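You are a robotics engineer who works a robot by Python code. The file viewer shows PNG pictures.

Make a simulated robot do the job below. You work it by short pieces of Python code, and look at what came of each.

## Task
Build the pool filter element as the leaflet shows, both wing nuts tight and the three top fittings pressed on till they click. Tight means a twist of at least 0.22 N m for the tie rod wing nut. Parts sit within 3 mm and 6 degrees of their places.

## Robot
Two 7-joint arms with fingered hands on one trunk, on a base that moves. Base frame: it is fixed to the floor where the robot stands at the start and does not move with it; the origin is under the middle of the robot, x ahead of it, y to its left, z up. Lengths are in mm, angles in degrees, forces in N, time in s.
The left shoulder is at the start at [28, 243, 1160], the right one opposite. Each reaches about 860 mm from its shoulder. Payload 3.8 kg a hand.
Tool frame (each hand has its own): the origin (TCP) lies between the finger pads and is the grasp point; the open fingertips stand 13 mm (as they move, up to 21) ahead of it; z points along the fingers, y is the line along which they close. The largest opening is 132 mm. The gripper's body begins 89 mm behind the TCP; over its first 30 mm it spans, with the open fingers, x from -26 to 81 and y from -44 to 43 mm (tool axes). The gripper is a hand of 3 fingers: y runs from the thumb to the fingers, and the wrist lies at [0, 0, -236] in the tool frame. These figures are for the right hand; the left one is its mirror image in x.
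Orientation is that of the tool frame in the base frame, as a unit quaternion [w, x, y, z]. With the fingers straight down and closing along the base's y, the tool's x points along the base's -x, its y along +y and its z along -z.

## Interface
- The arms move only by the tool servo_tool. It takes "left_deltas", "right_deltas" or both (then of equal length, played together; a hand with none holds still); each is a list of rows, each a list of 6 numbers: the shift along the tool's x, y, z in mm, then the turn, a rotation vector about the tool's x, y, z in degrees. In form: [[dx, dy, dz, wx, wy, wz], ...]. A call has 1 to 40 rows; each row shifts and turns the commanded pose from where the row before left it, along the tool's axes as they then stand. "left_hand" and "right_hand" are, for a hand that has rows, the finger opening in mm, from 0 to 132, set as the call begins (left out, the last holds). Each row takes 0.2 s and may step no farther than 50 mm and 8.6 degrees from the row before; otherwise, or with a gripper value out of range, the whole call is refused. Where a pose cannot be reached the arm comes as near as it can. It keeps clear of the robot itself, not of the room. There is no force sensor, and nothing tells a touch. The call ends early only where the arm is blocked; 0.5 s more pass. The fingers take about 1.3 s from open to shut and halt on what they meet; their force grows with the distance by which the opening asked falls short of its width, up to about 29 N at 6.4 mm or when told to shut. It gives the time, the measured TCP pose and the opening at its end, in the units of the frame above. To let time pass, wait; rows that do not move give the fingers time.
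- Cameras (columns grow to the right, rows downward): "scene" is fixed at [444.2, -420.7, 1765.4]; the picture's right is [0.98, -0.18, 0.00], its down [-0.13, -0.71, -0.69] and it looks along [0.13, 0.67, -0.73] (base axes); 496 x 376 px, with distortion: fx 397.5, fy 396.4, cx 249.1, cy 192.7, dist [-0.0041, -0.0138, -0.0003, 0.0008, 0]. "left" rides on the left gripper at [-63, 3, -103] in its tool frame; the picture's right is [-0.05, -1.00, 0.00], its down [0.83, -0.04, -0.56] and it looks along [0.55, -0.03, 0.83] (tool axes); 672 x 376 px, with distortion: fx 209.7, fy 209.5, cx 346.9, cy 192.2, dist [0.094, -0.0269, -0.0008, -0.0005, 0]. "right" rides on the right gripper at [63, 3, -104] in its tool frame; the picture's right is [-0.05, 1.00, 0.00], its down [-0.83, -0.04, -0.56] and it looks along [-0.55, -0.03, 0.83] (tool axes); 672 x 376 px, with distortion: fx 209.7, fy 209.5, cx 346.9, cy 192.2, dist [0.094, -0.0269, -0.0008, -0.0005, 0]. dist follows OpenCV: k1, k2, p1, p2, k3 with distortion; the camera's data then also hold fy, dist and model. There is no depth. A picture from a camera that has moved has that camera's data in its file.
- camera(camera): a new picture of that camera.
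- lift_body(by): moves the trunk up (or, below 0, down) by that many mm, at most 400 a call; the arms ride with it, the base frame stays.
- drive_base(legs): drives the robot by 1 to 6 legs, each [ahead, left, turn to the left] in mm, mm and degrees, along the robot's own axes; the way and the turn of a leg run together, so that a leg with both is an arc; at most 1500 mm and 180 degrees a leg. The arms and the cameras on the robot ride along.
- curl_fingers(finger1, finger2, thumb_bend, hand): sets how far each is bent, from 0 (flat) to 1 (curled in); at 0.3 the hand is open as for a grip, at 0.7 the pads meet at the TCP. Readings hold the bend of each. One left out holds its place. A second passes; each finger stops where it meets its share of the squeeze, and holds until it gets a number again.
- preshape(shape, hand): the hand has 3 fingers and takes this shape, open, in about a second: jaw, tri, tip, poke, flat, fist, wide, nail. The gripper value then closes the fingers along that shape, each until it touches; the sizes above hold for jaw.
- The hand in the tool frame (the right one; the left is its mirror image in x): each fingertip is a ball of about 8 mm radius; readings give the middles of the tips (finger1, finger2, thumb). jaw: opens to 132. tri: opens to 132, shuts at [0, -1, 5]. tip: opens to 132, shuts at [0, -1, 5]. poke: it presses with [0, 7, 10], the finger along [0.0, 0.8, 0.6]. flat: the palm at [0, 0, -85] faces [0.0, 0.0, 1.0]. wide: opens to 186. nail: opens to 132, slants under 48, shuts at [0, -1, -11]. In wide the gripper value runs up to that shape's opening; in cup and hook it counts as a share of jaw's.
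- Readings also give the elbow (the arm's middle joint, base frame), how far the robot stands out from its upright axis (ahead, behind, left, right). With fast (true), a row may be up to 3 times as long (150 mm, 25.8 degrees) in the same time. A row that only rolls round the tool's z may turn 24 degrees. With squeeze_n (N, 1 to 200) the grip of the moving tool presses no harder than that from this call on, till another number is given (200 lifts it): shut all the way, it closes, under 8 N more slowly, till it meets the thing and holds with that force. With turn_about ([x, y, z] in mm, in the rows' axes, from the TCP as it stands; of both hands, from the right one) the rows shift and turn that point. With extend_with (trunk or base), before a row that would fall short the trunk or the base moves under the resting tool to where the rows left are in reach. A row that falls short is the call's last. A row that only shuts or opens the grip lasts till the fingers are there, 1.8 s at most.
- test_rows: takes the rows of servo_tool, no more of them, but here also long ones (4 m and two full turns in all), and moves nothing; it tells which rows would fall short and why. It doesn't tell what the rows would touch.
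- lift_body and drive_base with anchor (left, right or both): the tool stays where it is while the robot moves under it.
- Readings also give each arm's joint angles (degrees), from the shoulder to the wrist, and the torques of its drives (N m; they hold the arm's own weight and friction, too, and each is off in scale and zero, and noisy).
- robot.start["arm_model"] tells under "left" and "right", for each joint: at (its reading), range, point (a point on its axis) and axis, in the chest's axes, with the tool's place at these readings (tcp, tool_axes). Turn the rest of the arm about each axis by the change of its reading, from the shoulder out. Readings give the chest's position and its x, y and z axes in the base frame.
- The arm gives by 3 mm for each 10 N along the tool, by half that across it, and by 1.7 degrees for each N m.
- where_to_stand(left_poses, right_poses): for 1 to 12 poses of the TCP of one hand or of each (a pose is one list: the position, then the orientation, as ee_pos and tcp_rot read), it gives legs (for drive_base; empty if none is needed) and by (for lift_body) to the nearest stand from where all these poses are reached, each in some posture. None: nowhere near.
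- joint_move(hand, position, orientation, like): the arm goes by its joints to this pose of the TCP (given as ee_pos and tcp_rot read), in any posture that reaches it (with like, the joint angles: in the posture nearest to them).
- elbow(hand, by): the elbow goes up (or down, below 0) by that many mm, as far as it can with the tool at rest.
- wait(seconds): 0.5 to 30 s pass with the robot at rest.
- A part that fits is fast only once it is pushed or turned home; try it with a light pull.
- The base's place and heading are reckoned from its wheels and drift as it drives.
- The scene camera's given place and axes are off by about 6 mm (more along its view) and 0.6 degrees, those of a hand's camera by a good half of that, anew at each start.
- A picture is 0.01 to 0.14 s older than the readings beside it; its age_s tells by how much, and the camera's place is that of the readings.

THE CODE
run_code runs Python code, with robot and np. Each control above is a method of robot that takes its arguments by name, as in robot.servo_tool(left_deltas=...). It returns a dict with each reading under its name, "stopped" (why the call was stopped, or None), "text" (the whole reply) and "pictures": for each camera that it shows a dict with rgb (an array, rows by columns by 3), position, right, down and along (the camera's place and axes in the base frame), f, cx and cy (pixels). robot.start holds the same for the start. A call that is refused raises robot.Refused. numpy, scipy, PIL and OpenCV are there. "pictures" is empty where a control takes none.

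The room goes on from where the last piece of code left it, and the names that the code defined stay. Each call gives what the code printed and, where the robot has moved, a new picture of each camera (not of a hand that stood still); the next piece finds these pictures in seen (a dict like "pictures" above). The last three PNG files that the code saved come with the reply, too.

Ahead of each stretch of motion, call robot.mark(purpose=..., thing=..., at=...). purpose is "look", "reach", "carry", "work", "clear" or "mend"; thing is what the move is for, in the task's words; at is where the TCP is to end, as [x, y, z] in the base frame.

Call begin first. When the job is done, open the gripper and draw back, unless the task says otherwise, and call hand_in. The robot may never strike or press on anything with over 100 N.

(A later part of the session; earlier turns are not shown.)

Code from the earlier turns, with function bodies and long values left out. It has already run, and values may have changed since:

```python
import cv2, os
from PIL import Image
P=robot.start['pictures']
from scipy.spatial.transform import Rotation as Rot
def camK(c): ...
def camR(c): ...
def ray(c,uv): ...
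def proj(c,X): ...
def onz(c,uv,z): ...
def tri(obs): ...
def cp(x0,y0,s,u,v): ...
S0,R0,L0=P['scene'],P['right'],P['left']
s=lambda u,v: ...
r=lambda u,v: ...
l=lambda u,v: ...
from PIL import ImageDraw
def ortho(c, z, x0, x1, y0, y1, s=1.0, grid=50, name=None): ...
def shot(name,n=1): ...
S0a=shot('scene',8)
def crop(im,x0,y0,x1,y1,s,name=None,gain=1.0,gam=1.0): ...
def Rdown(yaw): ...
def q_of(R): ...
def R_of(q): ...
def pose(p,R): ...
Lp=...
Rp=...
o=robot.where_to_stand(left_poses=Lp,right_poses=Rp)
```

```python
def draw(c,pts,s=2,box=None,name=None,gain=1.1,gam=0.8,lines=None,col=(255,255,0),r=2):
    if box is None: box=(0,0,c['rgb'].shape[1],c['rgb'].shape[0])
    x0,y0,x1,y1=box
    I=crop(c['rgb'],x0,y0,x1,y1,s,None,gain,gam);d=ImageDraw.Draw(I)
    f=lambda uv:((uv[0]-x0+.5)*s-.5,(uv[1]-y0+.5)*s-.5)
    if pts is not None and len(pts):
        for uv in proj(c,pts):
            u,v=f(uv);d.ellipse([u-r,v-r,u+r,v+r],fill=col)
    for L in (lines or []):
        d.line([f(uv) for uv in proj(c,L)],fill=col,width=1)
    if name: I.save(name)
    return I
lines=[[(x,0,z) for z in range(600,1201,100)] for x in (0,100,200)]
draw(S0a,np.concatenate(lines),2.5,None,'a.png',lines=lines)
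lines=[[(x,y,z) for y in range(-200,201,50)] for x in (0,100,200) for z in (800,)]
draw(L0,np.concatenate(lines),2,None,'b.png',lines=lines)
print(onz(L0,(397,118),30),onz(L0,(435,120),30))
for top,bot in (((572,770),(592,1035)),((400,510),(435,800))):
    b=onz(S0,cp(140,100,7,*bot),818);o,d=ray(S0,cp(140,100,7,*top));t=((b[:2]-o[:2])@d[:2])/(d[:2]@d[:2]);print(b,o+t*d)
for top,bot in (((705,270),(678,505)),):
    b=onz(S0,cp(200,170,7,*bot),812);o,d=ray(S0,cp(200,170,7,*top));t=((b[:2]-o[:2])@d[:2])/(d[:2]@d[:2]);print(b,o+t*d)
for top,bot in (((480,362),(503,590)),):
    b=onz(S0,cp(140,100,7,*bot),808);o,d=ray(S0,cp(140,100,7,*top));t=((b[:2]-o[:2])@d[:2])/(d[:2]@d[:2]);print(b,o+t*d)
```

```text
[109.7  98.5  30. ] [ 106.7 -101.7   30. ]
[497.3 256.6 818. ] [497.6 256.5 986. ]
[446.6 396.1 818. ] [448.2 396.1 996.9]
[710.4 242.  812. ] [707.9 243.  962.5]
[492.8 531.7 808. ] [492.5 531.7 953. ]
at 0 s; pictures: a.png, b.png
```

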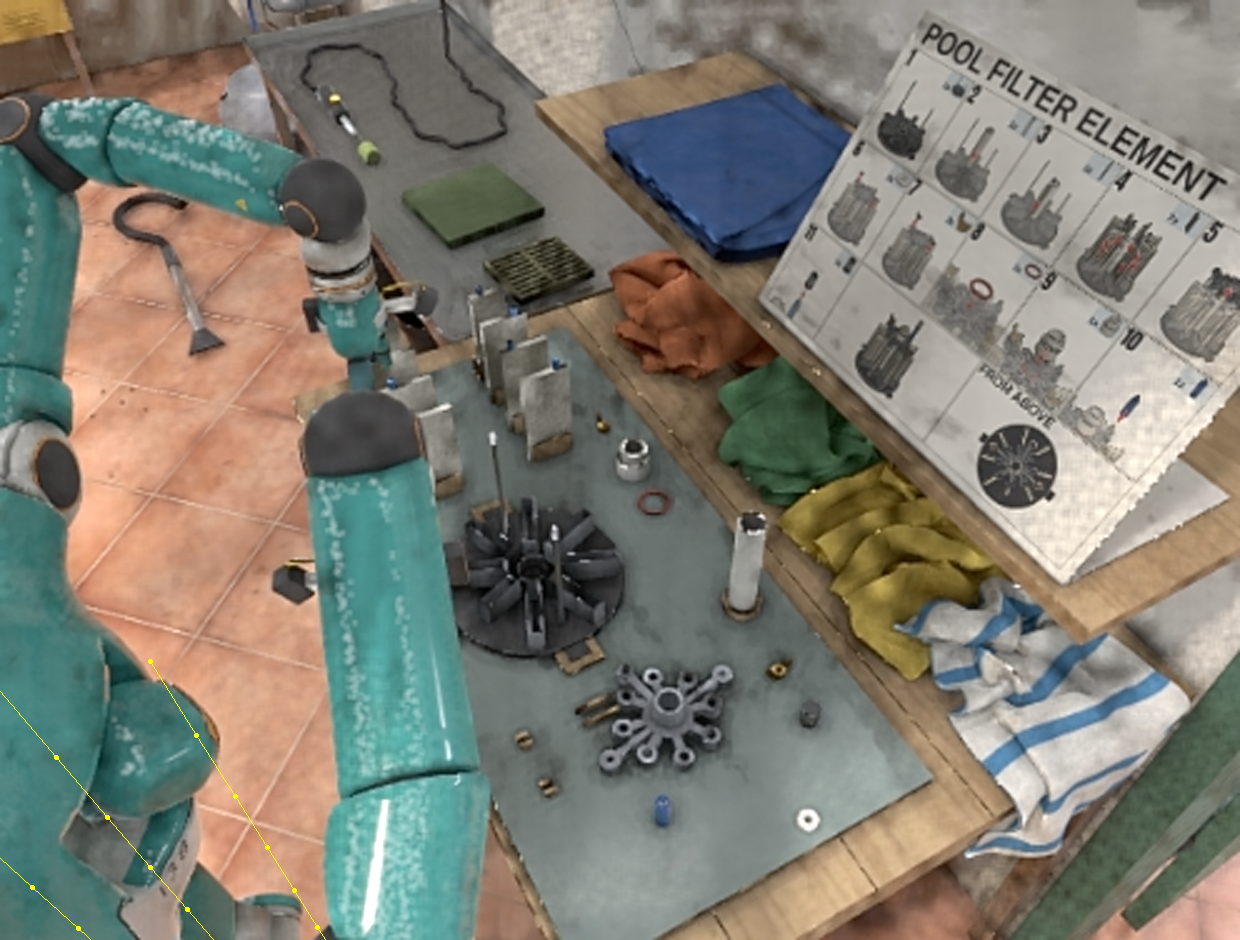

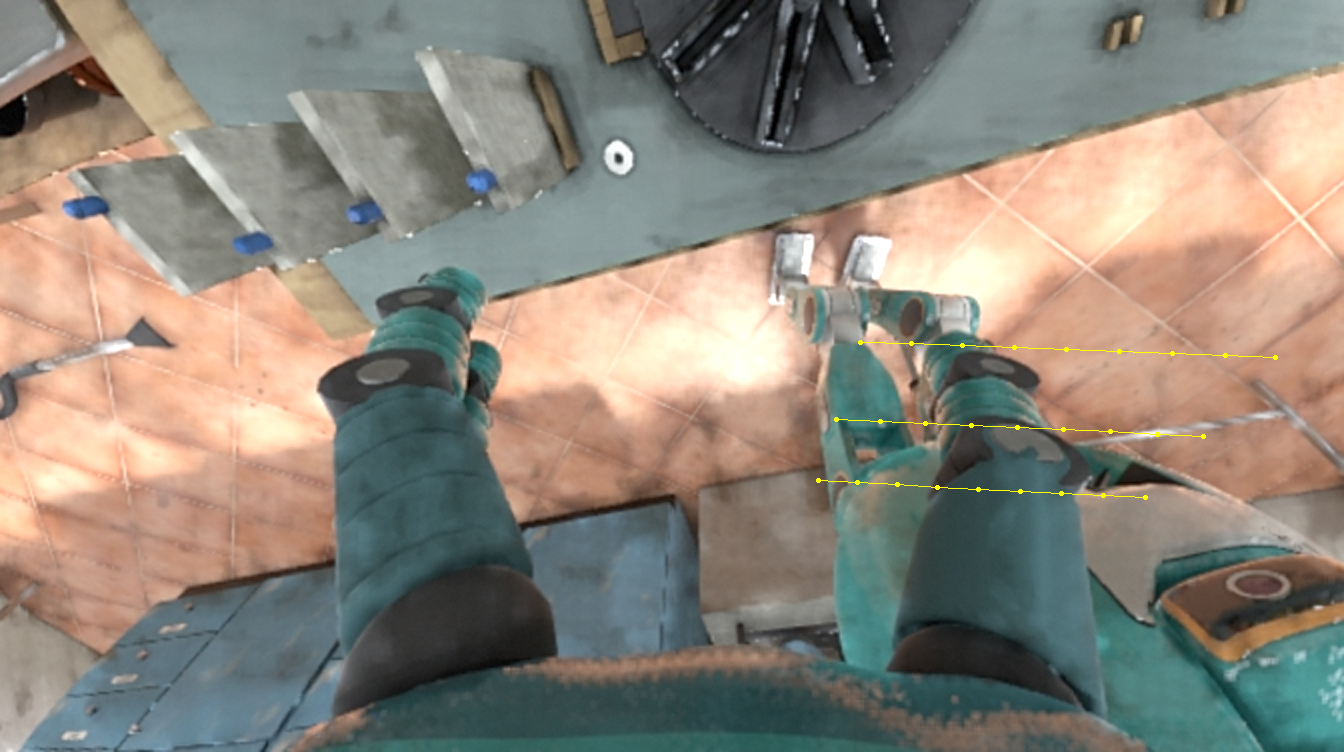

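```python
import pickle,time
LOG=[]
ST=dict(robot.start)
def upd(o):
    global ST
    for k,v in o.items():
        if k not in('pictures',): ST[k]=v
    if o.get('stopped'): print('STOPPED:',o['stopped'])
    return o
def meas(h): return np.array(ST[h+'_ee_pos'],float),R_of(ST[h+'_tcp_rot'])
robot.mark(purpose='reach',thing='standpipe',at=[708,243,945])
o=upd(robot.drive_base(legs=[[148,188,17.5]]))
print(o['text'])
```

```text
time: 2.6
left_ee_pos: [321.2, 661.0, 1077.5]
left_tcp_rot: [0.0, -0.154, 0.988, 0.0]
left_grip_width: 132.0
left_shape: jaw
left_bend: [0.3, 0.3, 0.3]
left_fingertips: [[-12.1, 74.0, 4.9], [11.7, 74.3, 4.6], [0.2, -75.8, 4.6]]
left_joint angles: [20.4, 118.8, 5.3, 119.3, -59.4, 86.5, -56.0]
left_joint torques: [5.98, 10.07, 4.56, -2.34, 0.0, 0.04, 0.01]
left_elbow: [27.1, 720.7, 1317.9]
right_ee_pos: [468.1, 335.7, 1117.2]
right_tcp_rot: [0.0, -0.154, 0.988, -0.001]
right_grip_width: 131.7
right_shape: jaw
right_bend: [0.3, 0.3, 0.3]
right_fingertips: [[11.6, 74.3, 4.6], [-12.6, 73.6, 5.3], [0.3, -74.9, 3.7]]
right_joint angles: [111.2, 34.0, -56.1, 99.1, 105.5, -107.1, 3.3]
right_joint torques: [13.52, 5.46, 6.71, -1.85, 0.04, -0.16, 0.01]
right_elbow: [543.8, 59.6, 1255.4]
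trunk travel left (down, up): [-459.0, 22.0]
robot x, y, heading: [120.9, 202.9, 17.7]
stands out: [439.0, 280.0, 602.0, 323.0]
chest position: [121.9, 203.5, 1164.6]
chest axes: [[0.9282, 0.2969, -0.2244], [-0.3047, 0.9524, -0.0003], [0.2136, 0.0687, 0.9745]]
at 3 s; pictures: scene, right, left
```

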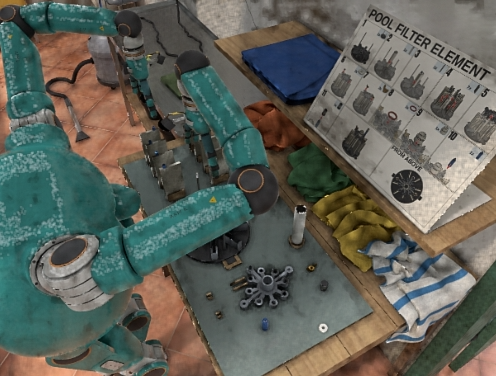

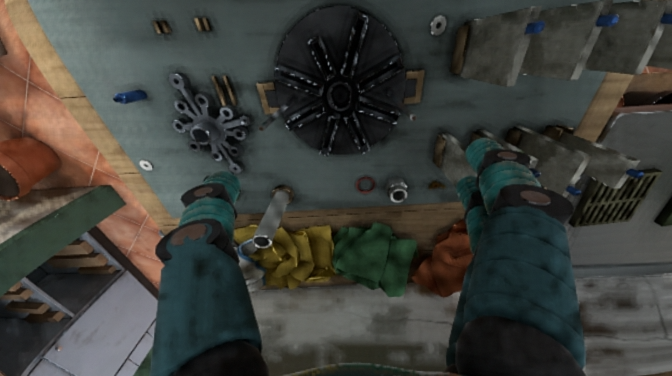

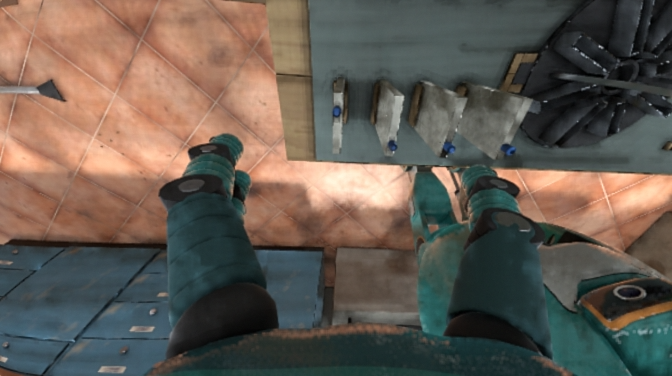

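```python
VIEWS=[]
def snap(h,n=4,tag=''):
    cs=[];
    for i in range(n):
        o=robot.camera(camera=h);cs.append(o['pictures'][h])
    c=dict(cs[-1]); c['rgb']=np.mean([k['rgb'].astype(float) for k in cs],0).round().astype(np.uint8)
    c['name']=h;c['tag']=tag
    for k in ('left','right'):
        if k+'_ee_pos' in o: ST[k+'_ee_pos']=o[k+'_ee_pos'];ST[k+'_tcp_rot']=o[k+'_tcp_rot']
    if h!='scene': c['tcp'],c['R']=meas(h)
    c['raw']={k:np.array(c[k]) for k in('position','right','down','along')}
    c['id']=len(VIEWS);VIEWS.append(c)
    return c
o=robot.camera(camera='right');print(o.keys());print(o['text'])
R1=snap('right');L1=snap('left');S1=snap('scene')
for c in (R1,L1):
    print(c['R'].T@(c['position']-c['tcp']),np.round(camR(c)@c['R'],4).tolist())
crop(R1['rgb'],240,0,440,180,7,'a.png',1.6,0.65)
crop(L1['rgb'],300,0,672,190,4,'b.png',1.2,0.75)
crop(R1['rgb'],400,0,672,230,5,'c.png',1.4,0.7)
```

```text
dict_keys(['stopped', 'text', 'taken', 'pictures'])
taken
[  63.8    2.  -102.1] [[-0.0512, 0.9987, -0.0024], [-0.8308, -0.0439, -0.5548], [-0.5541, -0.0264, 0.832]]
[ -64.6    3.9 -104.5] [[-0.0524, -0.9986, 0.0008], [0.8301, -0.044, -0.5559], [0.5552, -0.0285, 0.8312]]
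at 3 s; pictures: a.png, b.png, c.png
```

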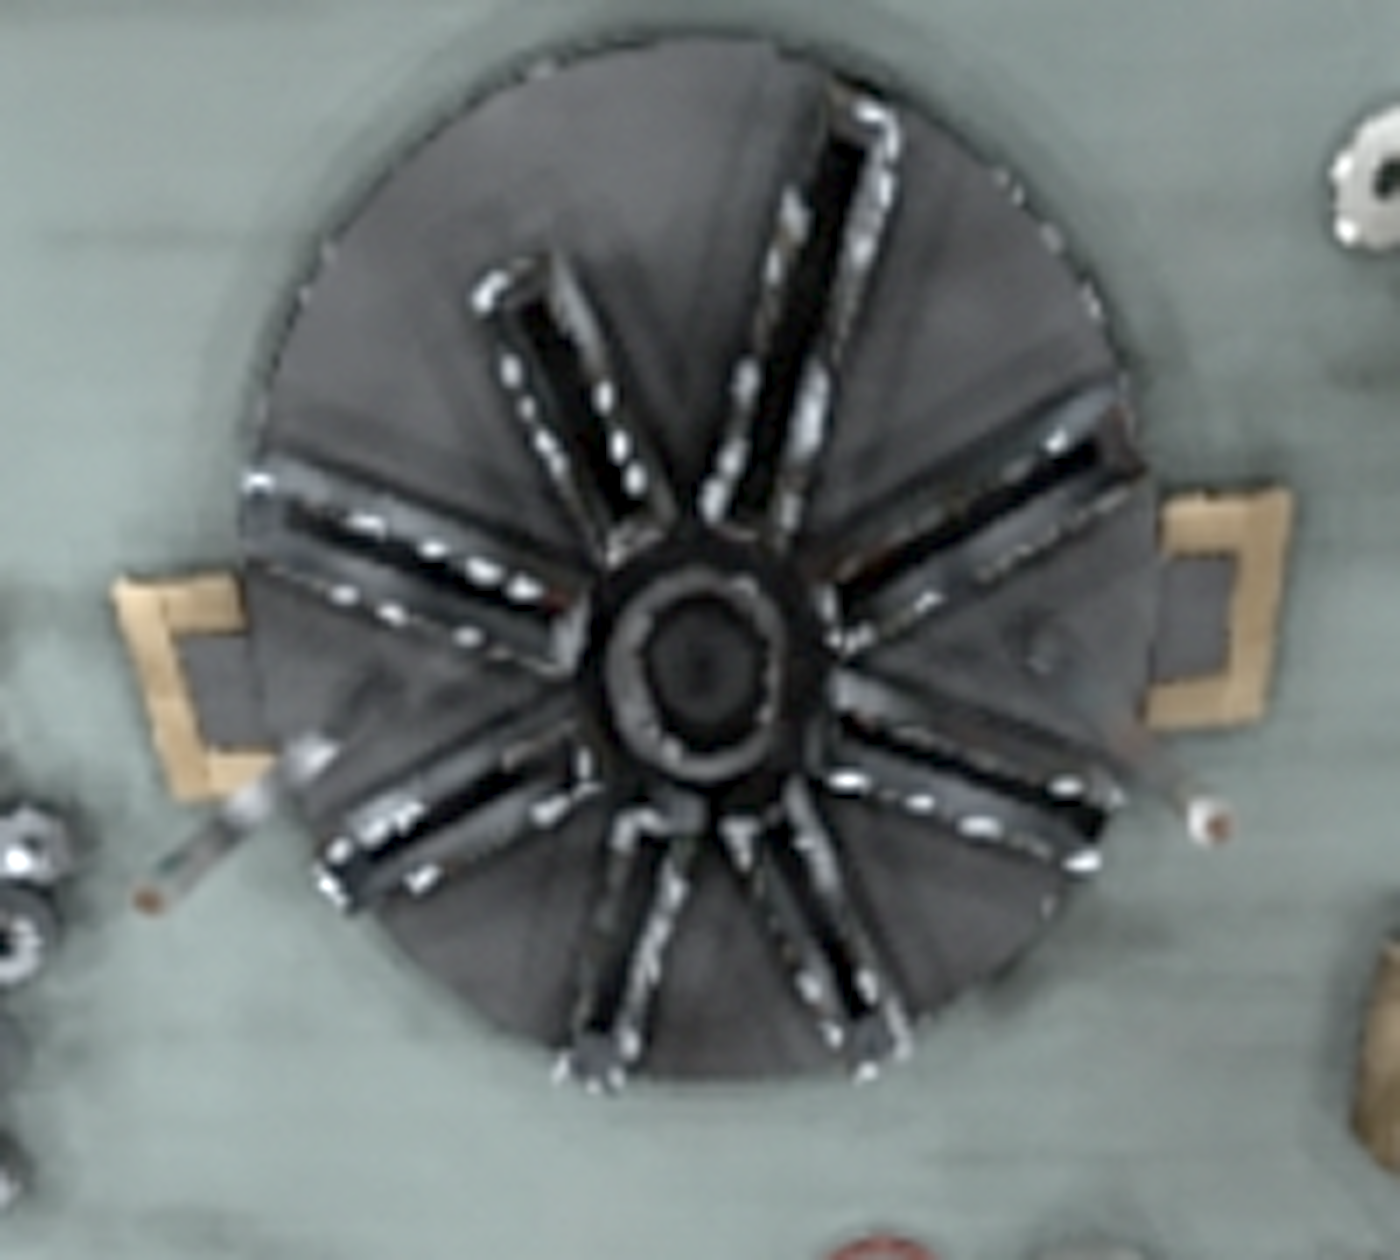

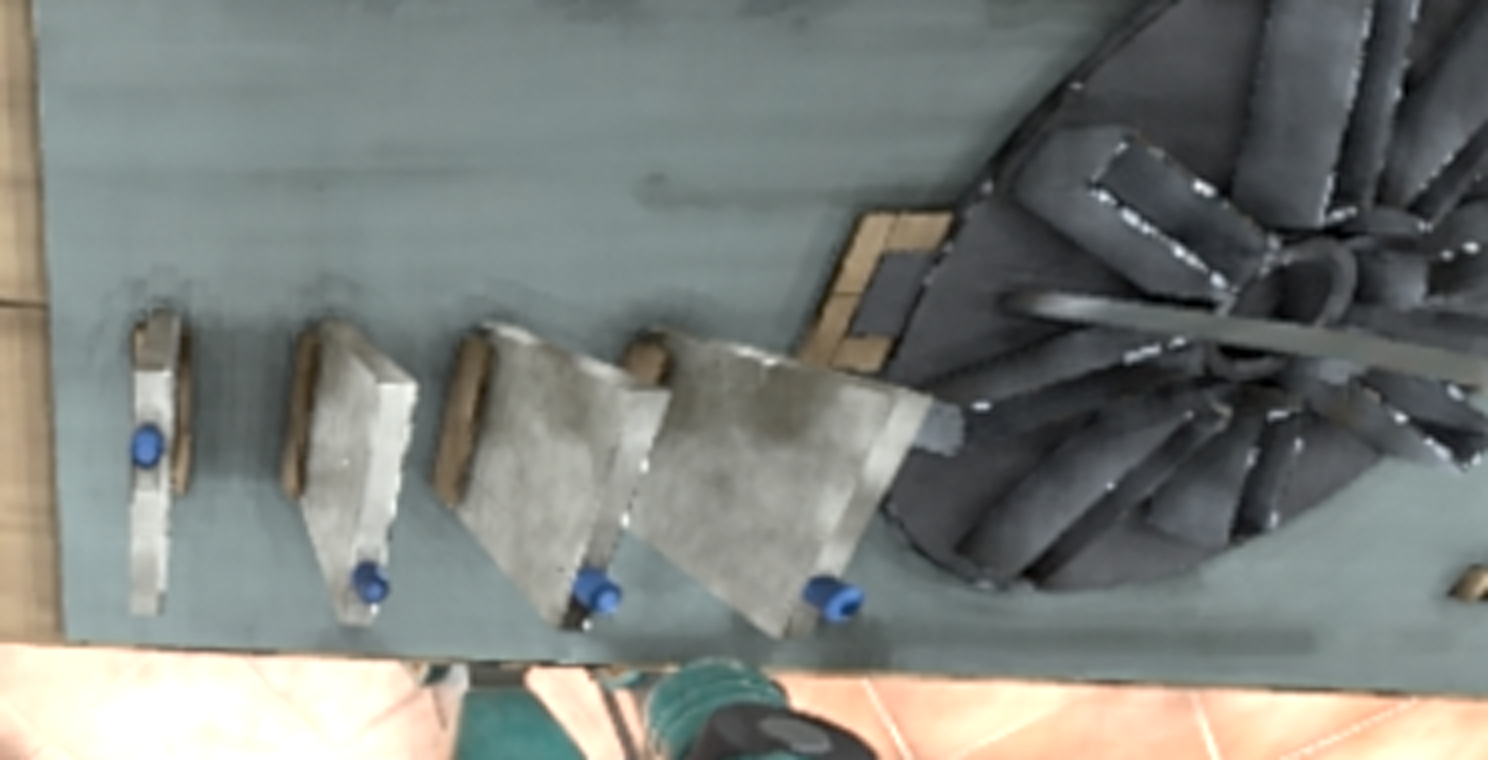

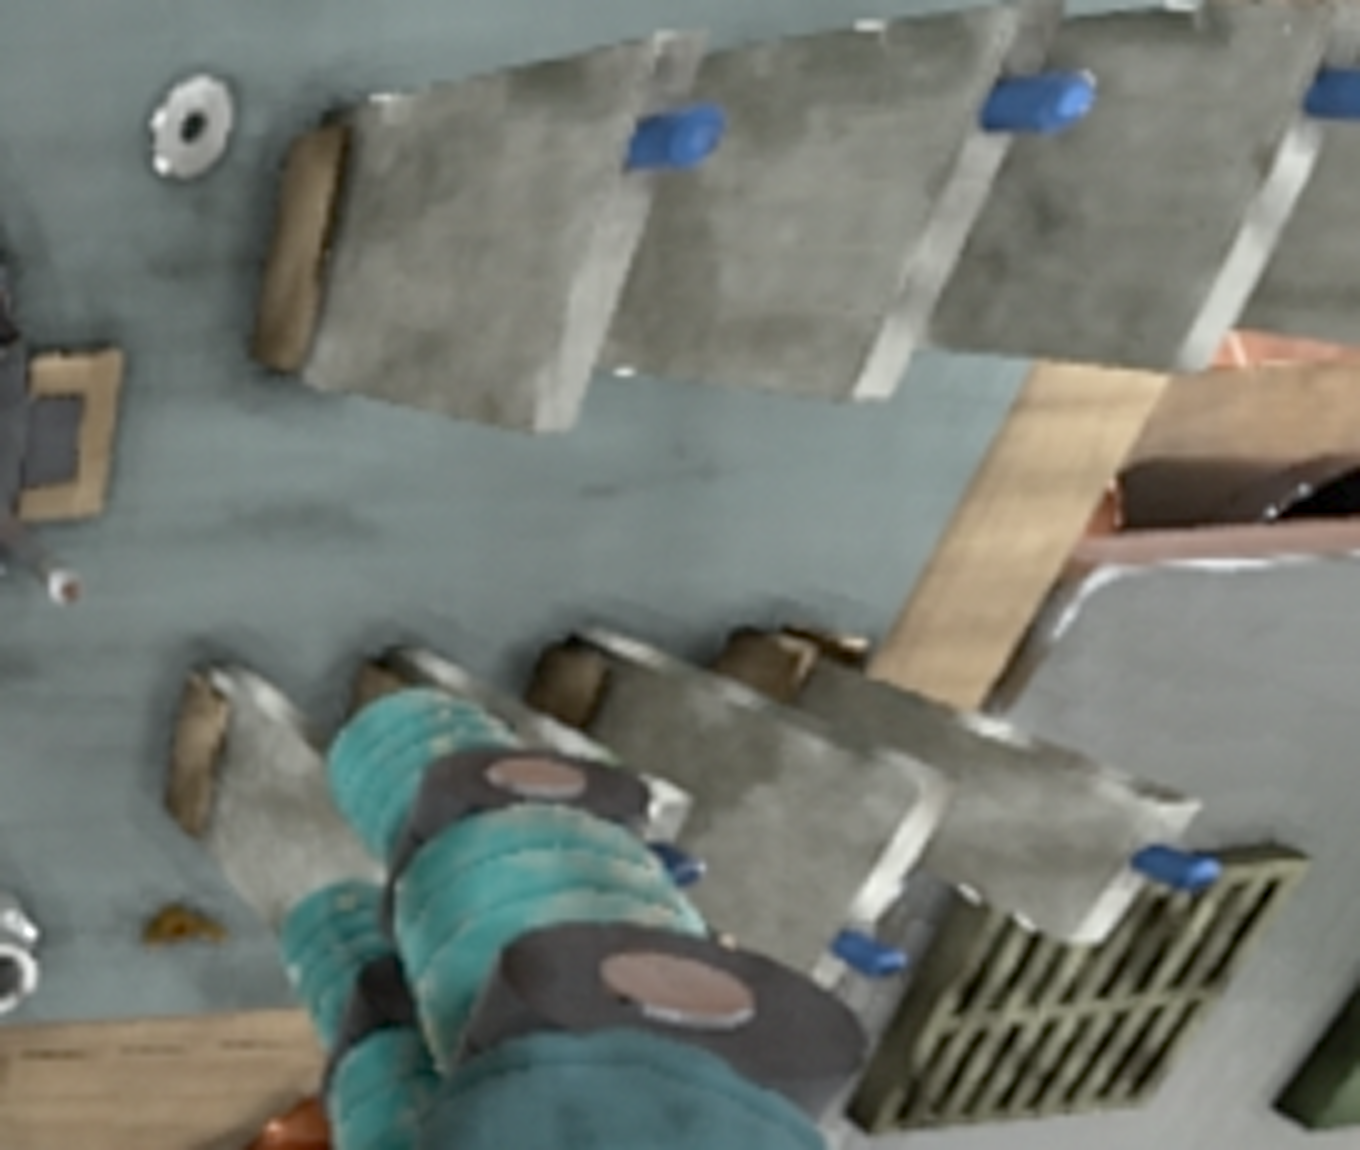

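```python
HD=17.6
RW=Rot.from_euler('z',HD,degrees=True).as_matrix()   # base = RW @ w
def toB(p): return RW@np.array(p,float)
def camW(c):
    c=dict(c)
    for k in('position','right','down','along'): c[k]=RW.T@np.array(c[k],float)
    return c
def meas(h): return RW.T@np.array(ST[h+'_ee_pos'],float),RW.T@R_of(ST[h+'_tcp_rot'])
VIEWS=[]
def snap(h,n=3,tag=''):
    cs=[robot.camera(camera=h)['pictures'][h] for i in range(n)]
    c=camW(cs[-1]); c['rgb']=np.mean([k['rgb'].astype(float) for k in cs],0).round().astype(np.uint8)
    c['name']=h;c['tag']=tag;c['t']=ST['time']
    if h!='scene': c['tcp'],c['R']=meas(h);c['joints']=ST[h+'_joint angles']
    c['raw']={k:np.array(c[k]) for k in('position','right','down','along')}
    c['id']=len(VIEWS);VIEWS.append(c)
    return c
for i in range(3): print(robot.camera(camera='right')['pictures']['right']['position'].tolist())
print(seen['right']['position'].tolist(),seen['left']['position'].tolist())
R1=snap('right');L1=snap('left');S1=snap('scene')
S0w=camW(S0a);R0w=camW(R0);L0w=camW(L0)
def ortho2(c,z,x0,x1,y0,y1,s=1.0,grid=50,name=None,gain=1.3,gam=0.7):
    c2=dict(c);c2['rgb']=(np.clip(c['rgb']*gain/255.,0,1)**gam*255).astype(np.uint8)
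    return ortho(c2,z,x0,x1,y0,y1,s,grid,name)
ortho2(R1,808,370,850,-300,650,1.6,name='a.png');ortho2(S0w,808,370,850,-300,650,1.6,name='b.png');ortho2(L1,808,370,850,-300,650,1.6,name='c.png')
```

```text
[406.7, 318.4, 1219.3]
[406.7, 318.4, 1219.3]
[406.7, 318.4, 1219.3]
[406.7, 318.4, 1219.3] [381.5, 684.4, 1182.0]
at 3 s; pictures: a.png, b.png, c.png
```

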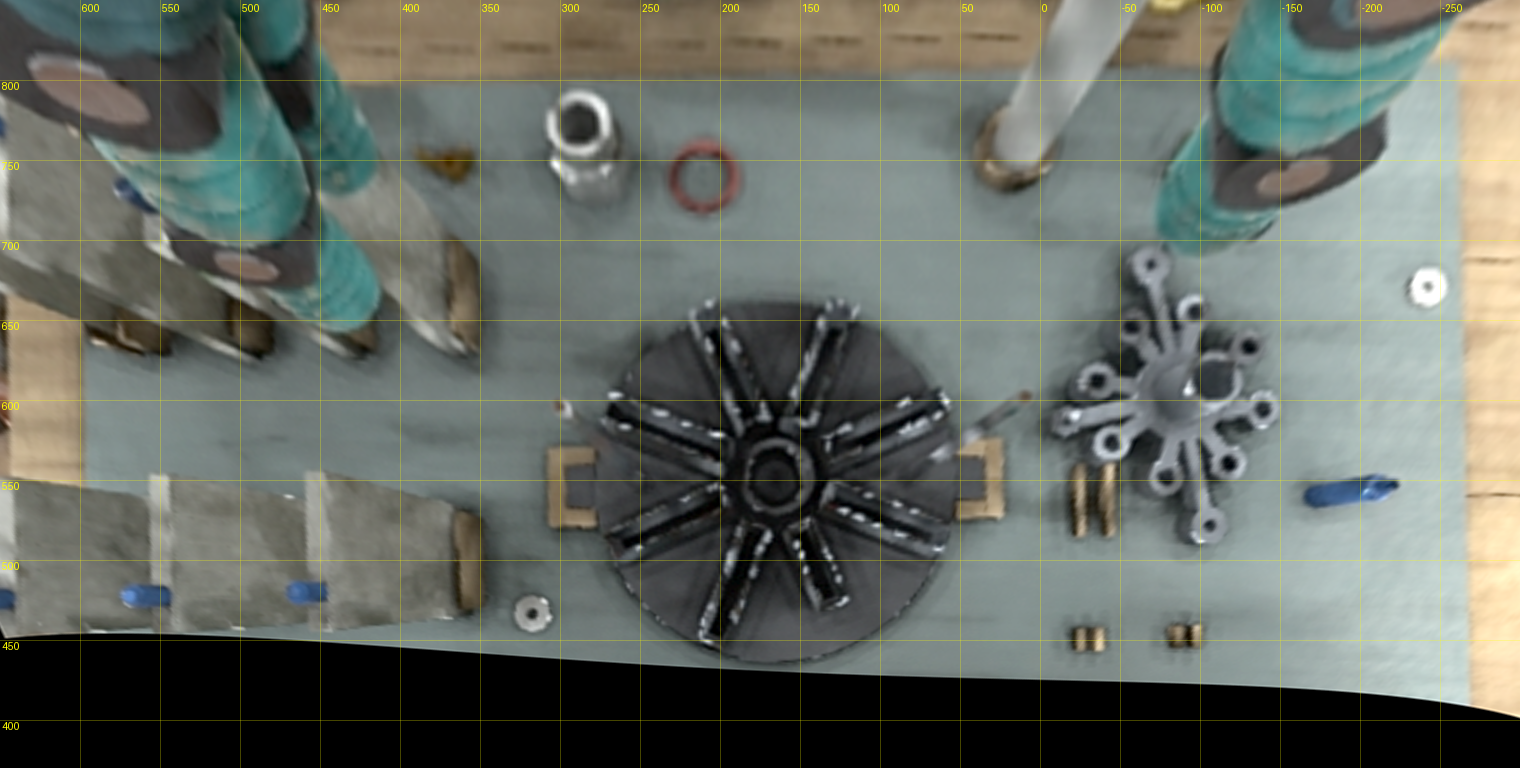

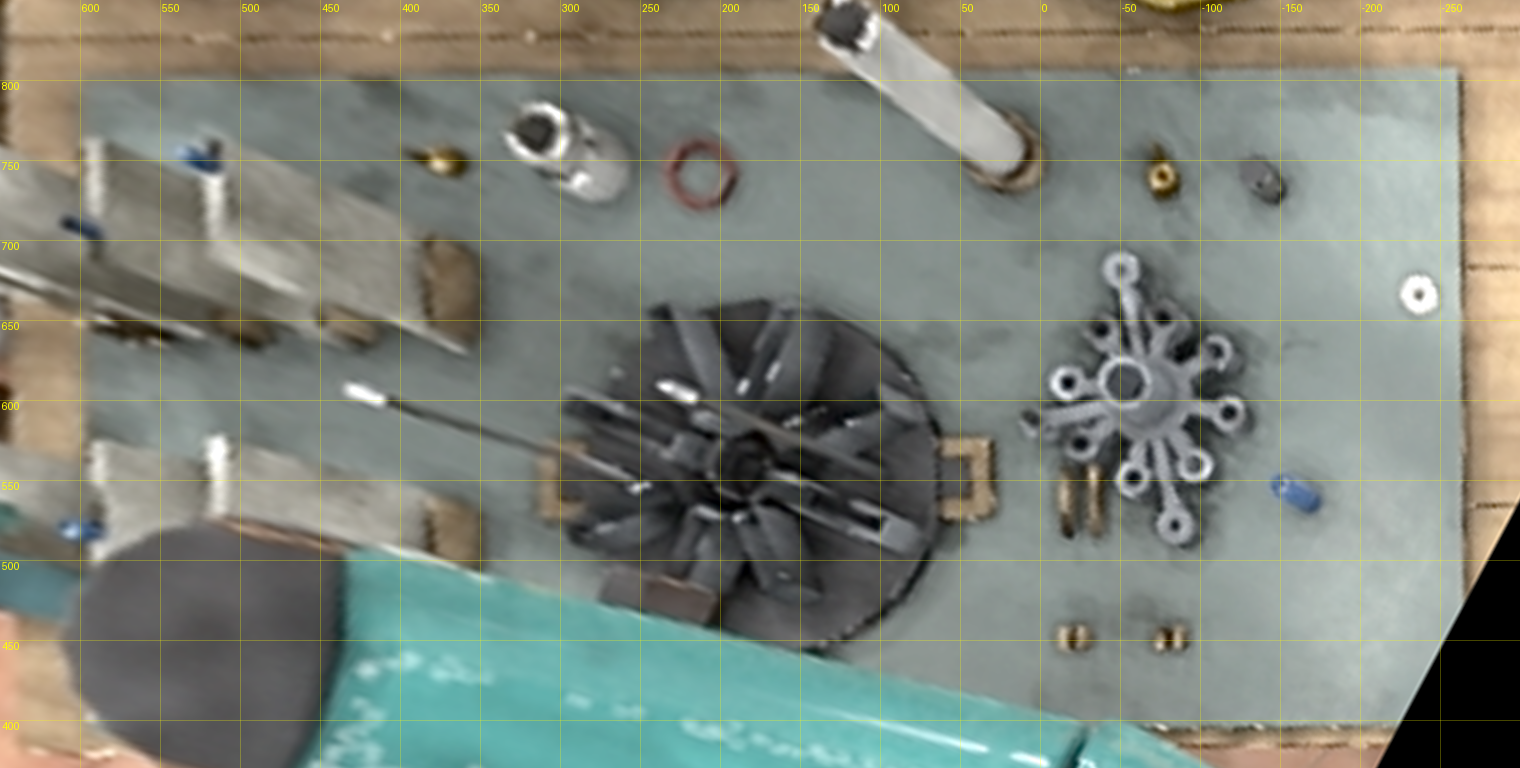

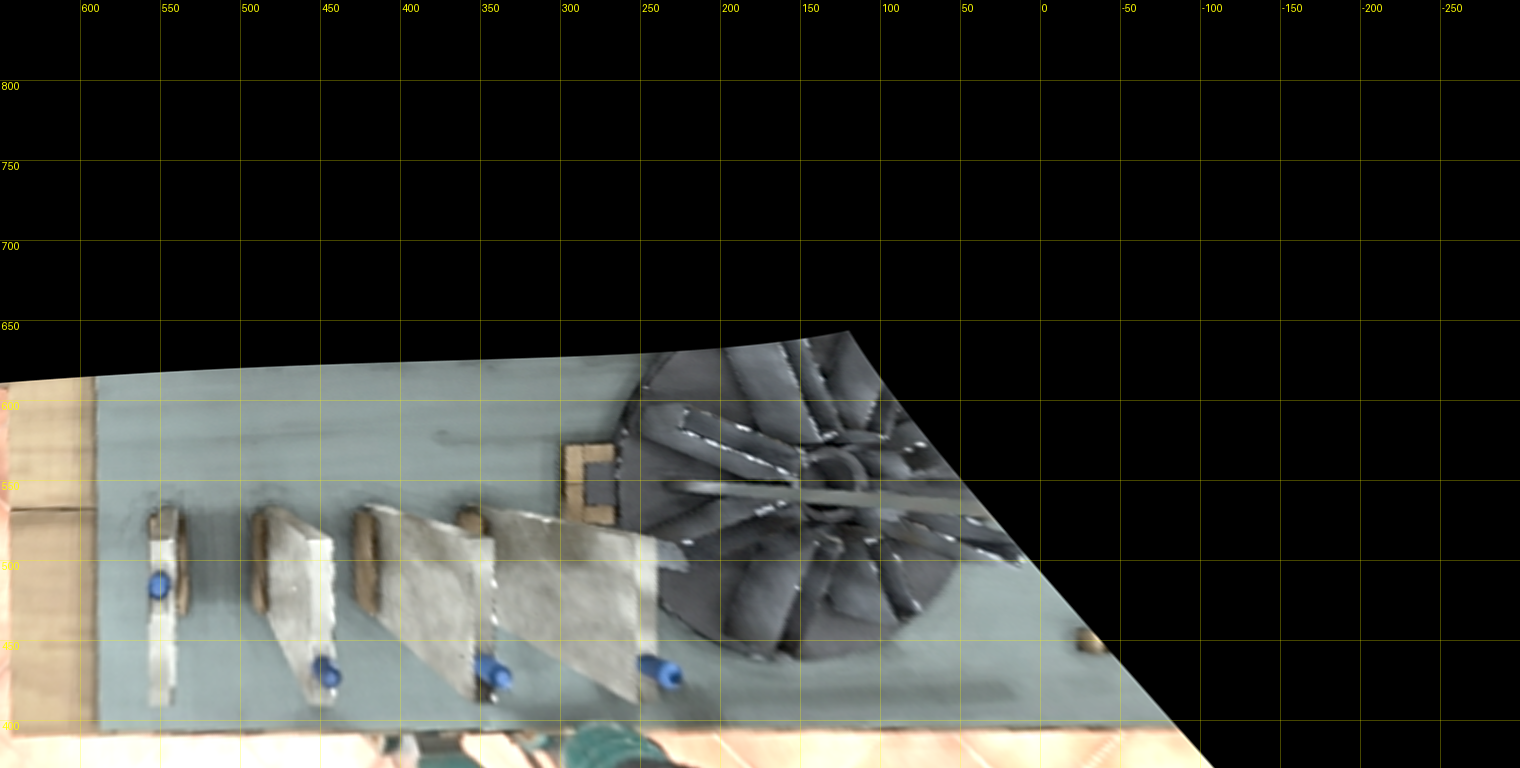

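```python
for z in (1050,1100,1150,1200,1250):
    print(z,onz(S0w,(435,253),z),onz(S0w,(215,42),z),onz(S0w,(296,21),z))
print('bench back',onz(S0w,(476,282),806))
def opx(c,x,y,z=808): return (c,proj(c,[x,y,z])[0])
def op(c,u,v,x1=850,y1=650,s=1.6,z=808): return opx(c,x1-v/s,y1-u/s,z)
print('rodR',*tri([op(R1,1024,397),op(S0w,662,387)]))
print('rodL',*tri([op(R1,561,407),op(S0w,348,389)]))
print('pipe',*tri([(R1,np.array([262.5,241.])),op(S0w,843,20)]))
print('outlet',*tri([op(R1,579,124),op(S0w,535,131)]))
print('blue',*tri([op(R1,1396,485),op(S0w,1276,482)]))
print('N1 nip',*tri([op(R1,290,592),op(L1,674,676)]))
print('N1 corner',*tri([op(R1,316,473),op(L1,646,537),op(S0w,517,437)]))
crop(R1['rgb'],220,170,320,270,10,'a.png',1.4,0.7)
```

```text
1050 [ 884.9 -289.2 1050. ] [ 878.6  830.1 1050. ] [1257.6  842.  1050. ]
1100 [ 843.8 -306.4 1100. ] [ 837.9  734.7 1100. ] [1190.4  745.7 1100. ]
1150 [ 802.7 -323.6 1150. ] [ 797.2  639.2 1150. ] [1123.3  649.4 1150. ]
1200 [ 761.5 -340.8 1200. ] [ 756.5  543.8 1200. ] [1056.1  553.2 1200. ]
1250 [ 720.4 -358.  1250. ] [ 715.8  448.4 1250. ] [ 988.9  456.9 1250. ]
bench back [1112.7 -329.   806. ]
rodR [548.2  86.9 993.4] [0.5, 0.2]
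rodL [546.3 246.1 992.2] [0.8, 0.3]
pipe [753.1  20.5 957.3] [0.0, 0.0]
outlet [746.3 278.3 848.4] [0.9, 0.6]
blue [ 536.6 -169.2  861.7] [1.6, 0.8]
N1 nip [484.3 358.  964.5] [4.9, 3.2]
N1 corner [541.  323.1 898.5] [56.1, 12.5, 19.8]
at 3 s; pictures: a.png
```

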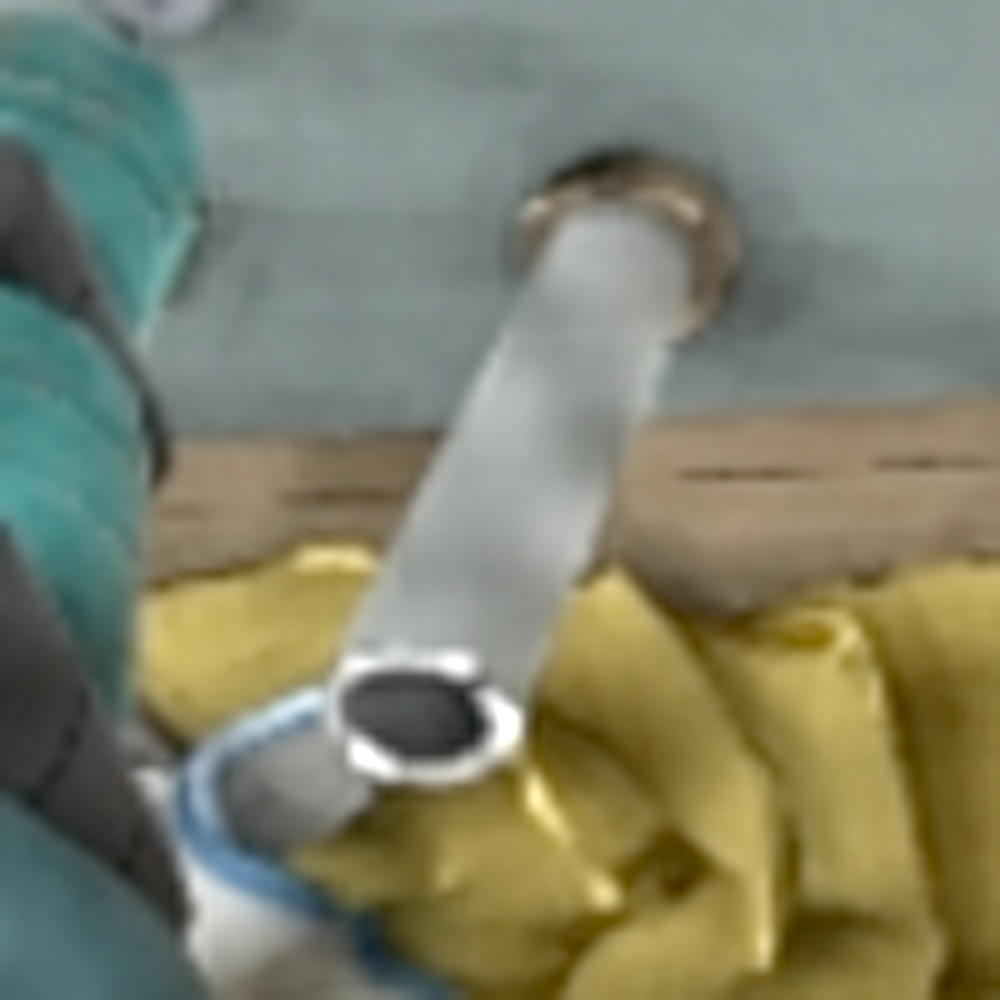

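```python
lines=[[(n,t,z) for t in range(-320,661,70)] for n,z in ((807,1142),(807,1120),(1113,806),(1135,1000))]
draw(R1,None,2.2,None,'a.png',1.5,0.7,lines=lines)
draw(S1,None,3,None,'b.png',1.2,0.8,lines=lines)
```

```text
at 3 s; pictures: a.png, b.png
```

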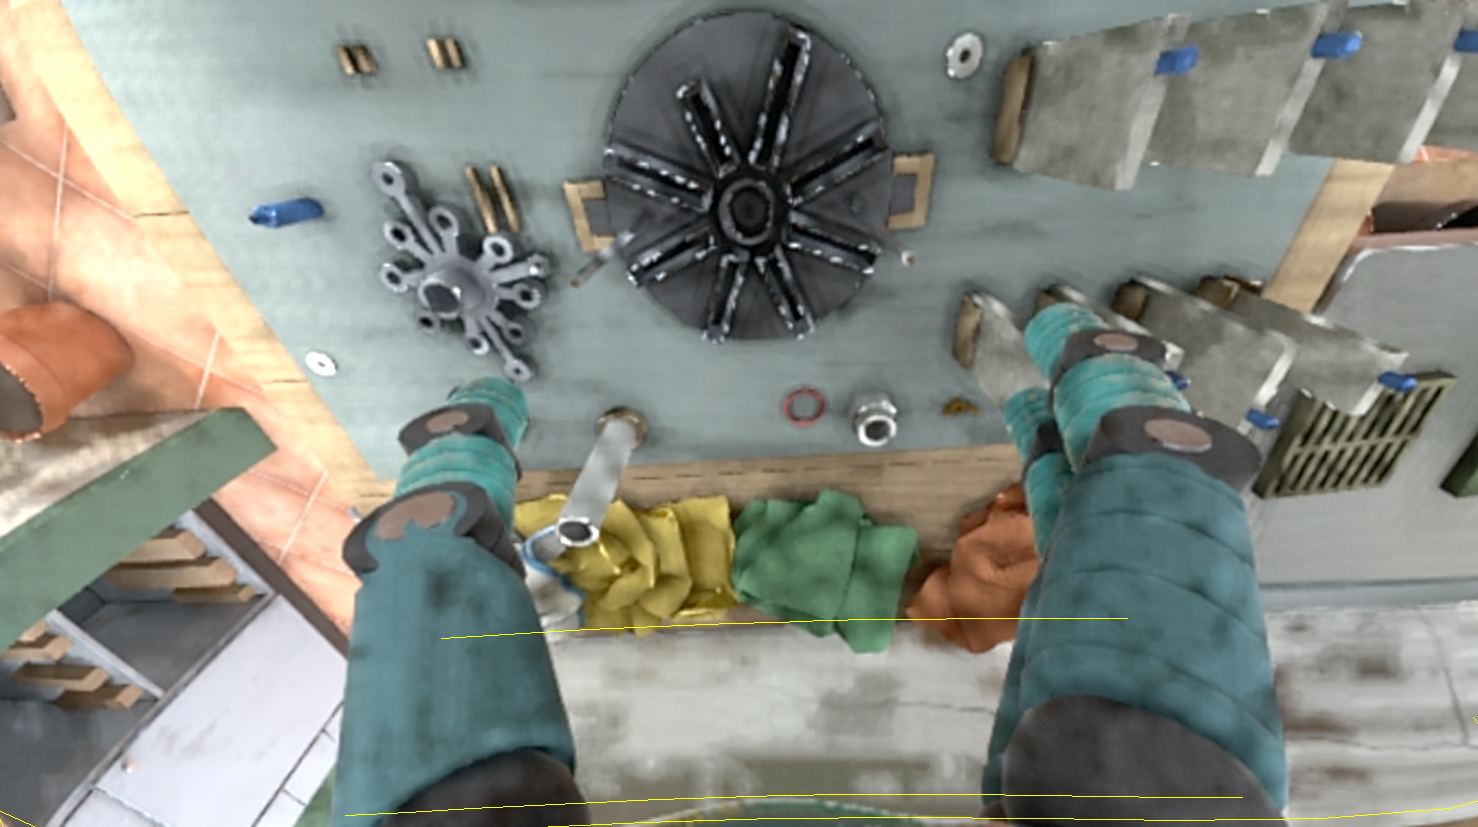

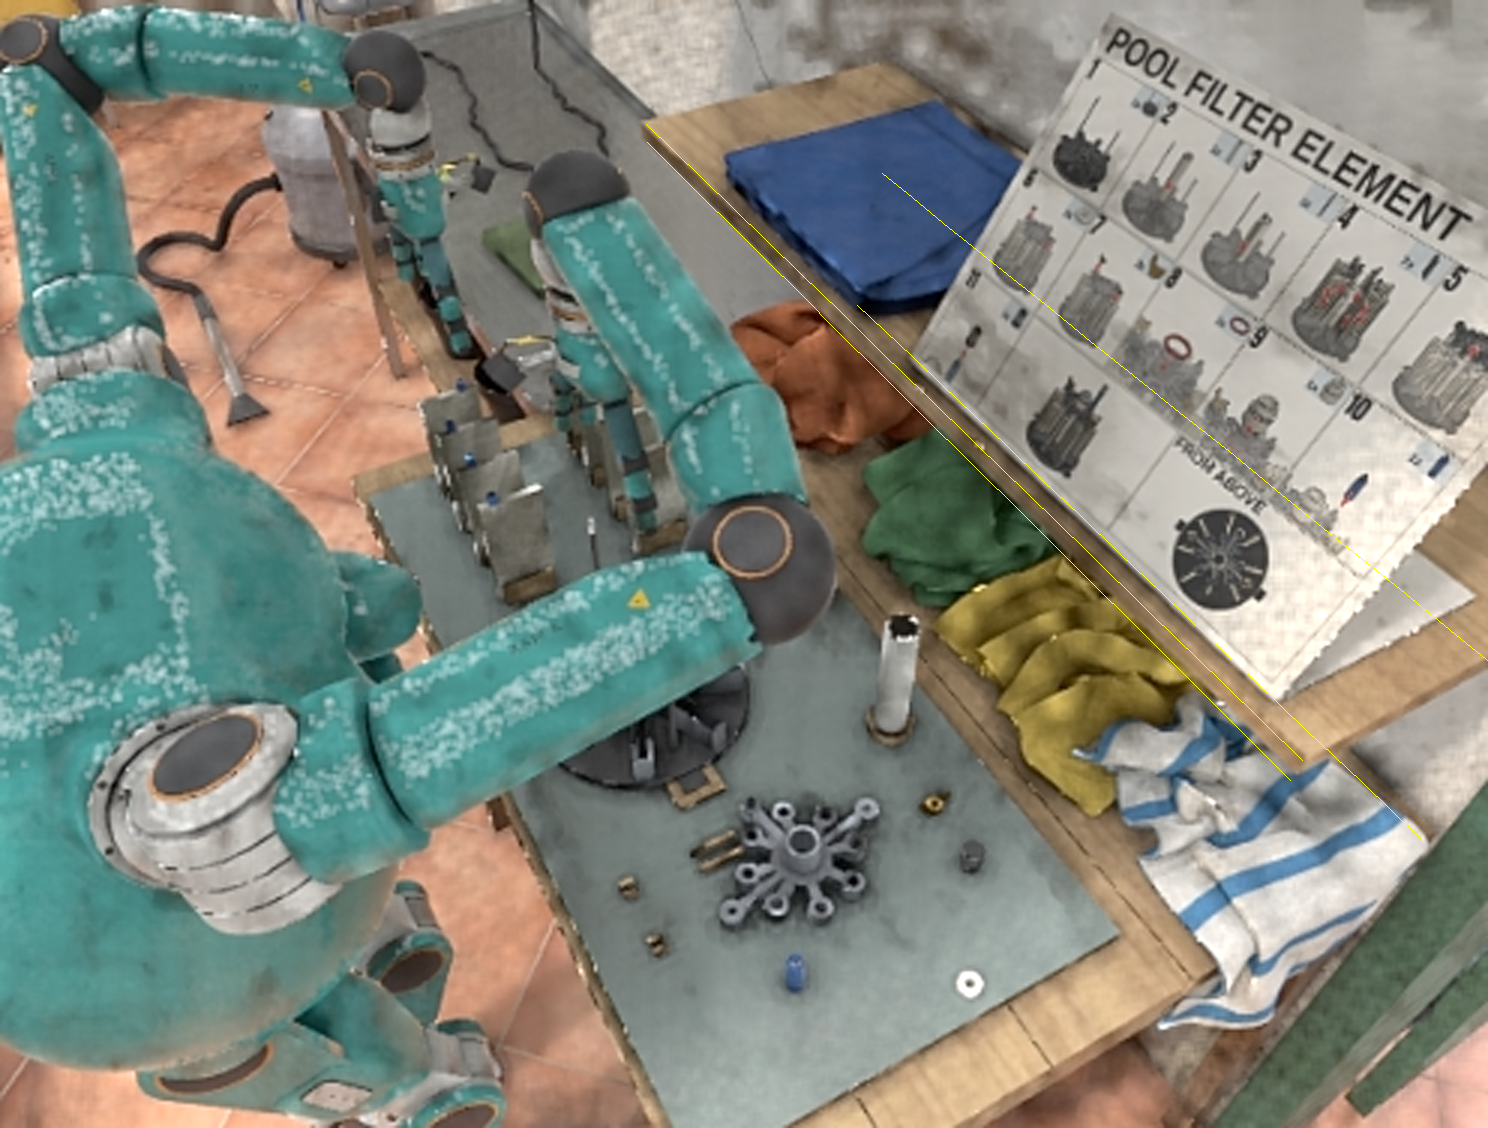

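```python
def Rz(a): return Rot.from_euler('z',a,degrees=True).as_matrix()
def Ry(a): return Rot.from_euler('y',a,degrees=True).as_matrix()
def Rx(a): return Rot.from_euler('x',a,degrees=True).as_matrix()
def rv(R): return np.degrees(Rot.from_matrix(R).as_rotvec())
def Rv(v): return Rot.from_rotvec(np.radians(v)).as_matrix()
V=lambda *a:np.array(a,float)
# given (nominal) camera mounts in the tool frame
_a=camR(R0)@Rdown(0);_b=camR(L0)@Rdown(0)
_bm=np.diag([-1,1,1.])@_b@np.diag([-1,1,1.])
_m=camR(dict(right=(_a+_bm)[0],down=(_a+_bm)[1],along=(_a+_bm)[2]))
MR={'right':_m,'left':np.diag([-1,1,1.])@_m@np.diag([-1,1,1.])}   # cam<-tool
MT={'right':V(63.2,2.8,-103.5),'left':V(-63.2,2.8,-103.4)}
def tool_from_cam(h,raw):
    R=camR(raw).T@MR[h]; return np.array(raw['position'])-R@MT[h],R
def true_pose(h):
    return tool_from_cam(h,camW(robot.camera(camera=h)['pictures'][h]))
CMD={h:true_pose(h) for h in('left','right')}
def dense(p0,R0_,wps):
    # wps: (p,R[,blend]); returns dense polyline with rounded corners
    P_=[np.array(p0,float)]+[np.array(w[0],float) for w in wps];Rs=[R0_]+[w[1] for w in wps]
    bl=[0]+[(w[2] if len(w)>2 else 30) for w in wps];bl[-1]=0
    n=len(P_)-1
    def at(i,s): return P_[i]+s*(P_[i+1]-P_[i]),Rs[i]@Rv(s*rv(Rs[i].T@Rs[i+1]))
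    Ls=[max(np.linalg.norm(P_[i+1]-P_[i]),1e-6) for i in range(n)]
    out=[]
    for i in range(n):
        a=min(bl[i]/Ls[i],.5);b=1-min(bl[i+1]/Ls[i],.5)
        for s in np.linspace(a,b,60): out.append(at(i,s))
        if i<n-1 and bl[i+1]>0:
            a2=min(bl[i+1]/Ls[i+1],.5);A=at(i,b);B=at(i+1,a2);C,RC=P_[i+1],Rs[i+1]
            va,vb=rv(RC.T@A[1]),rv(RC.T@B[1])
            for s in np.linspace(0,1,30)[1:-1]:
                out.append(((1-s)**2*A[0]+2*s*(1-s)*C+s*s*B[0],RC@Rv((1-s)**2*va+s*s*vb)))
    return out
def sample(D,v,w,n=None,ease=True):
    c=np.r_[0,np.cumsum([max(np.linalg.norm(b[0]-a[0])/v,np.linalg.norm(rv(a[1].T@b[1]))/w) for a,b in zip(D[:-1],D[1:])])]
    T=c[-1]
    def prof(n):
        wt=np.ones(n)
        if ease and n>=3:
            wt[0]=.5;wt[-1]=.4
            if n>=6: wt[-2]=.75
        return wt
    m=1
    while prof(m).sum()<T-1e-6:m+=1
    if n is None: n=m
    assert n>=m
    wt=prof(n);ss=np.cumsum(wt)/wt.sum()*T;out=[]
    for s in ss:
        i=min(max(np.searchsorted(c,s)-1,0),len(D)-2);f=(s-c[i])/max(c[i+1]-c[i],1e-12);f=min(max(f,0),1)
        out.append((D[i][0]+f*(D[i+1][0]-D[i][0]),D[i][1]@Rv(f*rv(D[i][1].T@D[i+1][1]))))
    out[-1]=D[-1]
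    return out
def torows(p,R,S):
    rows=[]
    for q,Q in S:
        rows.append([float(x) for x in np.r_[R.T@(q-p),rv(R.T@Q)]]);p,R=q,Q
    return rows
def plan(v=40,w=8,ease=True,**k):
    Ds={h:dense(*CMD[h],k[h]) for h in k if k[h] is not None}
    n=max(len(sample(D,v,w,None,ease)) for D in Ds.values())
    return {h:sample(D,v,w,n,ease) for h,D in Ds.items()}
def test(left=None,right=None,v=40,w=8):
    S=plan(v,w,left=left,right=right)
    o=robot.test_rows(**{h+'_deltas':torows(*CMD[h],S[h]) for h in S});print(len(list(S.values())[0]),'rows:',o['text']);return o
HIST=[]
def report(o,hs):
    for h in hs:
        c=o['pictures'].get(h)
        p,R=tool_from_cam(h,camW(c)) if c else true_pose(h)
        TRUE[h]=(p,R);pm,Rm=meas(h);HIST.append((h,p,R,pm,Rm,CMD[h]))
        print(h,'t=%.1f'%ST['time'],'at',p,'err',p-CMD[h][0],'rot',np.round(rv(R@CMD[h][1].T),2).tolist(),'read-',pm-p,'w',ST[h+'_grip_width'],'tips',ST[h+'_fingertips'])
        print('    j',ST[h+'_joint angles'],'tq',ST[h+'_joint torques'],'chest',RW.T@ST['chest position'])
TRUE=dict(CMD)
def go(left=None,right=None,v=40,w=8,lh=None,rh=None,sq=None,ease=True,pad=0,quiet=False,**kw):
    S=plan(v,w,ease,left=left,right=right)
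    a={h+'_deltas':torows(*CMD[h],S[h])+[[0.]*6]*pad for h in S}
    if lh is not None:a['left_hand']=lh
    if rh is not None:a['right_hand']=rh
    if sq is not None:a['squeeze_n']=sq
    o=upd(robot.servo_tool(**a,**kw))
    for h in S: CMD[h]=S[h][-1]
    if o.get('stopped'): print(o['text'])
    if not quiet: report(o,S)
    return o
def grip(h,wd,sq=None,n=1):
    a={h+'_deltas':[[0.]*6]*n,h+'_hand':wd}
    if sq is not None:a['squeeze_n']=sq
    o=upd(robot.servo_tool(**a));report(o,[h]);return o
def mark(purpose,thing,p): robot.mark(purpose=purpose,thing=thing,at=[float(x) for x in toB(p)])
print(CMD['left'][0],rv(CMD['left'][1]@Rdown(0).T),CMD['right'][0],rv(CMD['right'][1]@Rdown(0).T))
RP=Ry(-15)@Rdown(0);print(RP[:,2])
G=V(753,20,938)
test(right=[(V(660,70,1070),Ry(-10)@Rdown(0)),(G-60*RP[:,2],RP),(G,RP)]);
test(left=[(V(570,540,1070),Rdown(90)),(V(655,550,1020),Rdown(179)),(V(655,550,940),Rdown(180))]);
```

```text
[ 507.2  534.2 1078.7] [0.1 0.1 0.1] [ 547.1  178.  1115.8] [0.1 0.  0.2]
[ 0.3  0.  -1. ]
10 rows: every row is in reach
right fingertips at the last pose, as now bent (base frame): [[681.0, 313.0, 931.0], [703.0, 320.0, 937.0], [736.0, 175.0, 935.0]]
26 rows: every row is in reach
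left fingertips at the last pose, as now bent (base frame): [[468.0, 647.0, 935.0], [491.0, 654.0, 935.0], [435.0, 792.0, 936.0]]
at 3 s; pictures: scene
```

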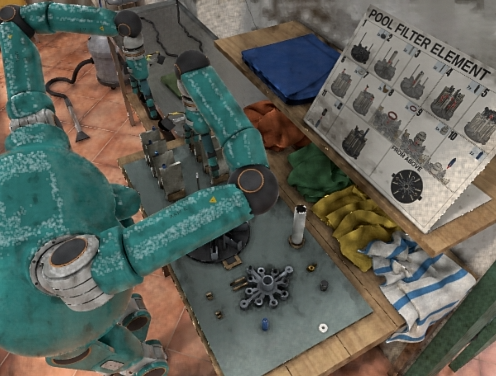

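```python
mark('reach','standpipe',G)
o=go(right=[(V(660,70,1070),Ry(-10)@Rdown(0),60),(G-65*RP[:,2],RP)],left=[(V(570,520,1075),Rdown(85))],rh=70,lh=60)
R2=snap('right');L2=snap('left');S2=snap('scene')
```

```text
left t=5.3 at [ 569.4  519.  1073.8] err [-0.6 -1.  -1.2] rot [-0.2, 0.3, -0.01] read- [-0.1  0.1  1.2] w 59.3 tips [[-11.9, 38.0, 5.5], [12.5, 38.1, 5.0], [0.0, -39.6, 4.5]]
    j [-7.9, 136.1, 20.2, 105.7, -48.7, 73.3, 18.8] tq [7.94, 7.55, 3.46, -3.43, 0.0, 0.0, -0.02] chest [ 177.7  156.8 1164.6]
right t=5.3 at [ 737.2   18.2 1001.4] err [ 1.  -1.8  0.6] rot [0.24, 0.14, -0.06] read- [0.2 0.4 0.7] w 70.2 tips [[11.8, 43.4, 4.5], [-12.2, 43.1, 5.5], [0.0, -45.2, 4.1]]
    j [96.8, 53.7, -67.8, 93.9, 81.9, -87.2, -28.5] tq [14.75, 6.08, 7.17, -0.78, -0.28, 0.0, 0.06] chest [ 177.7  156.8 1164.6]
at 5 s; pictures: scene, right, left
```

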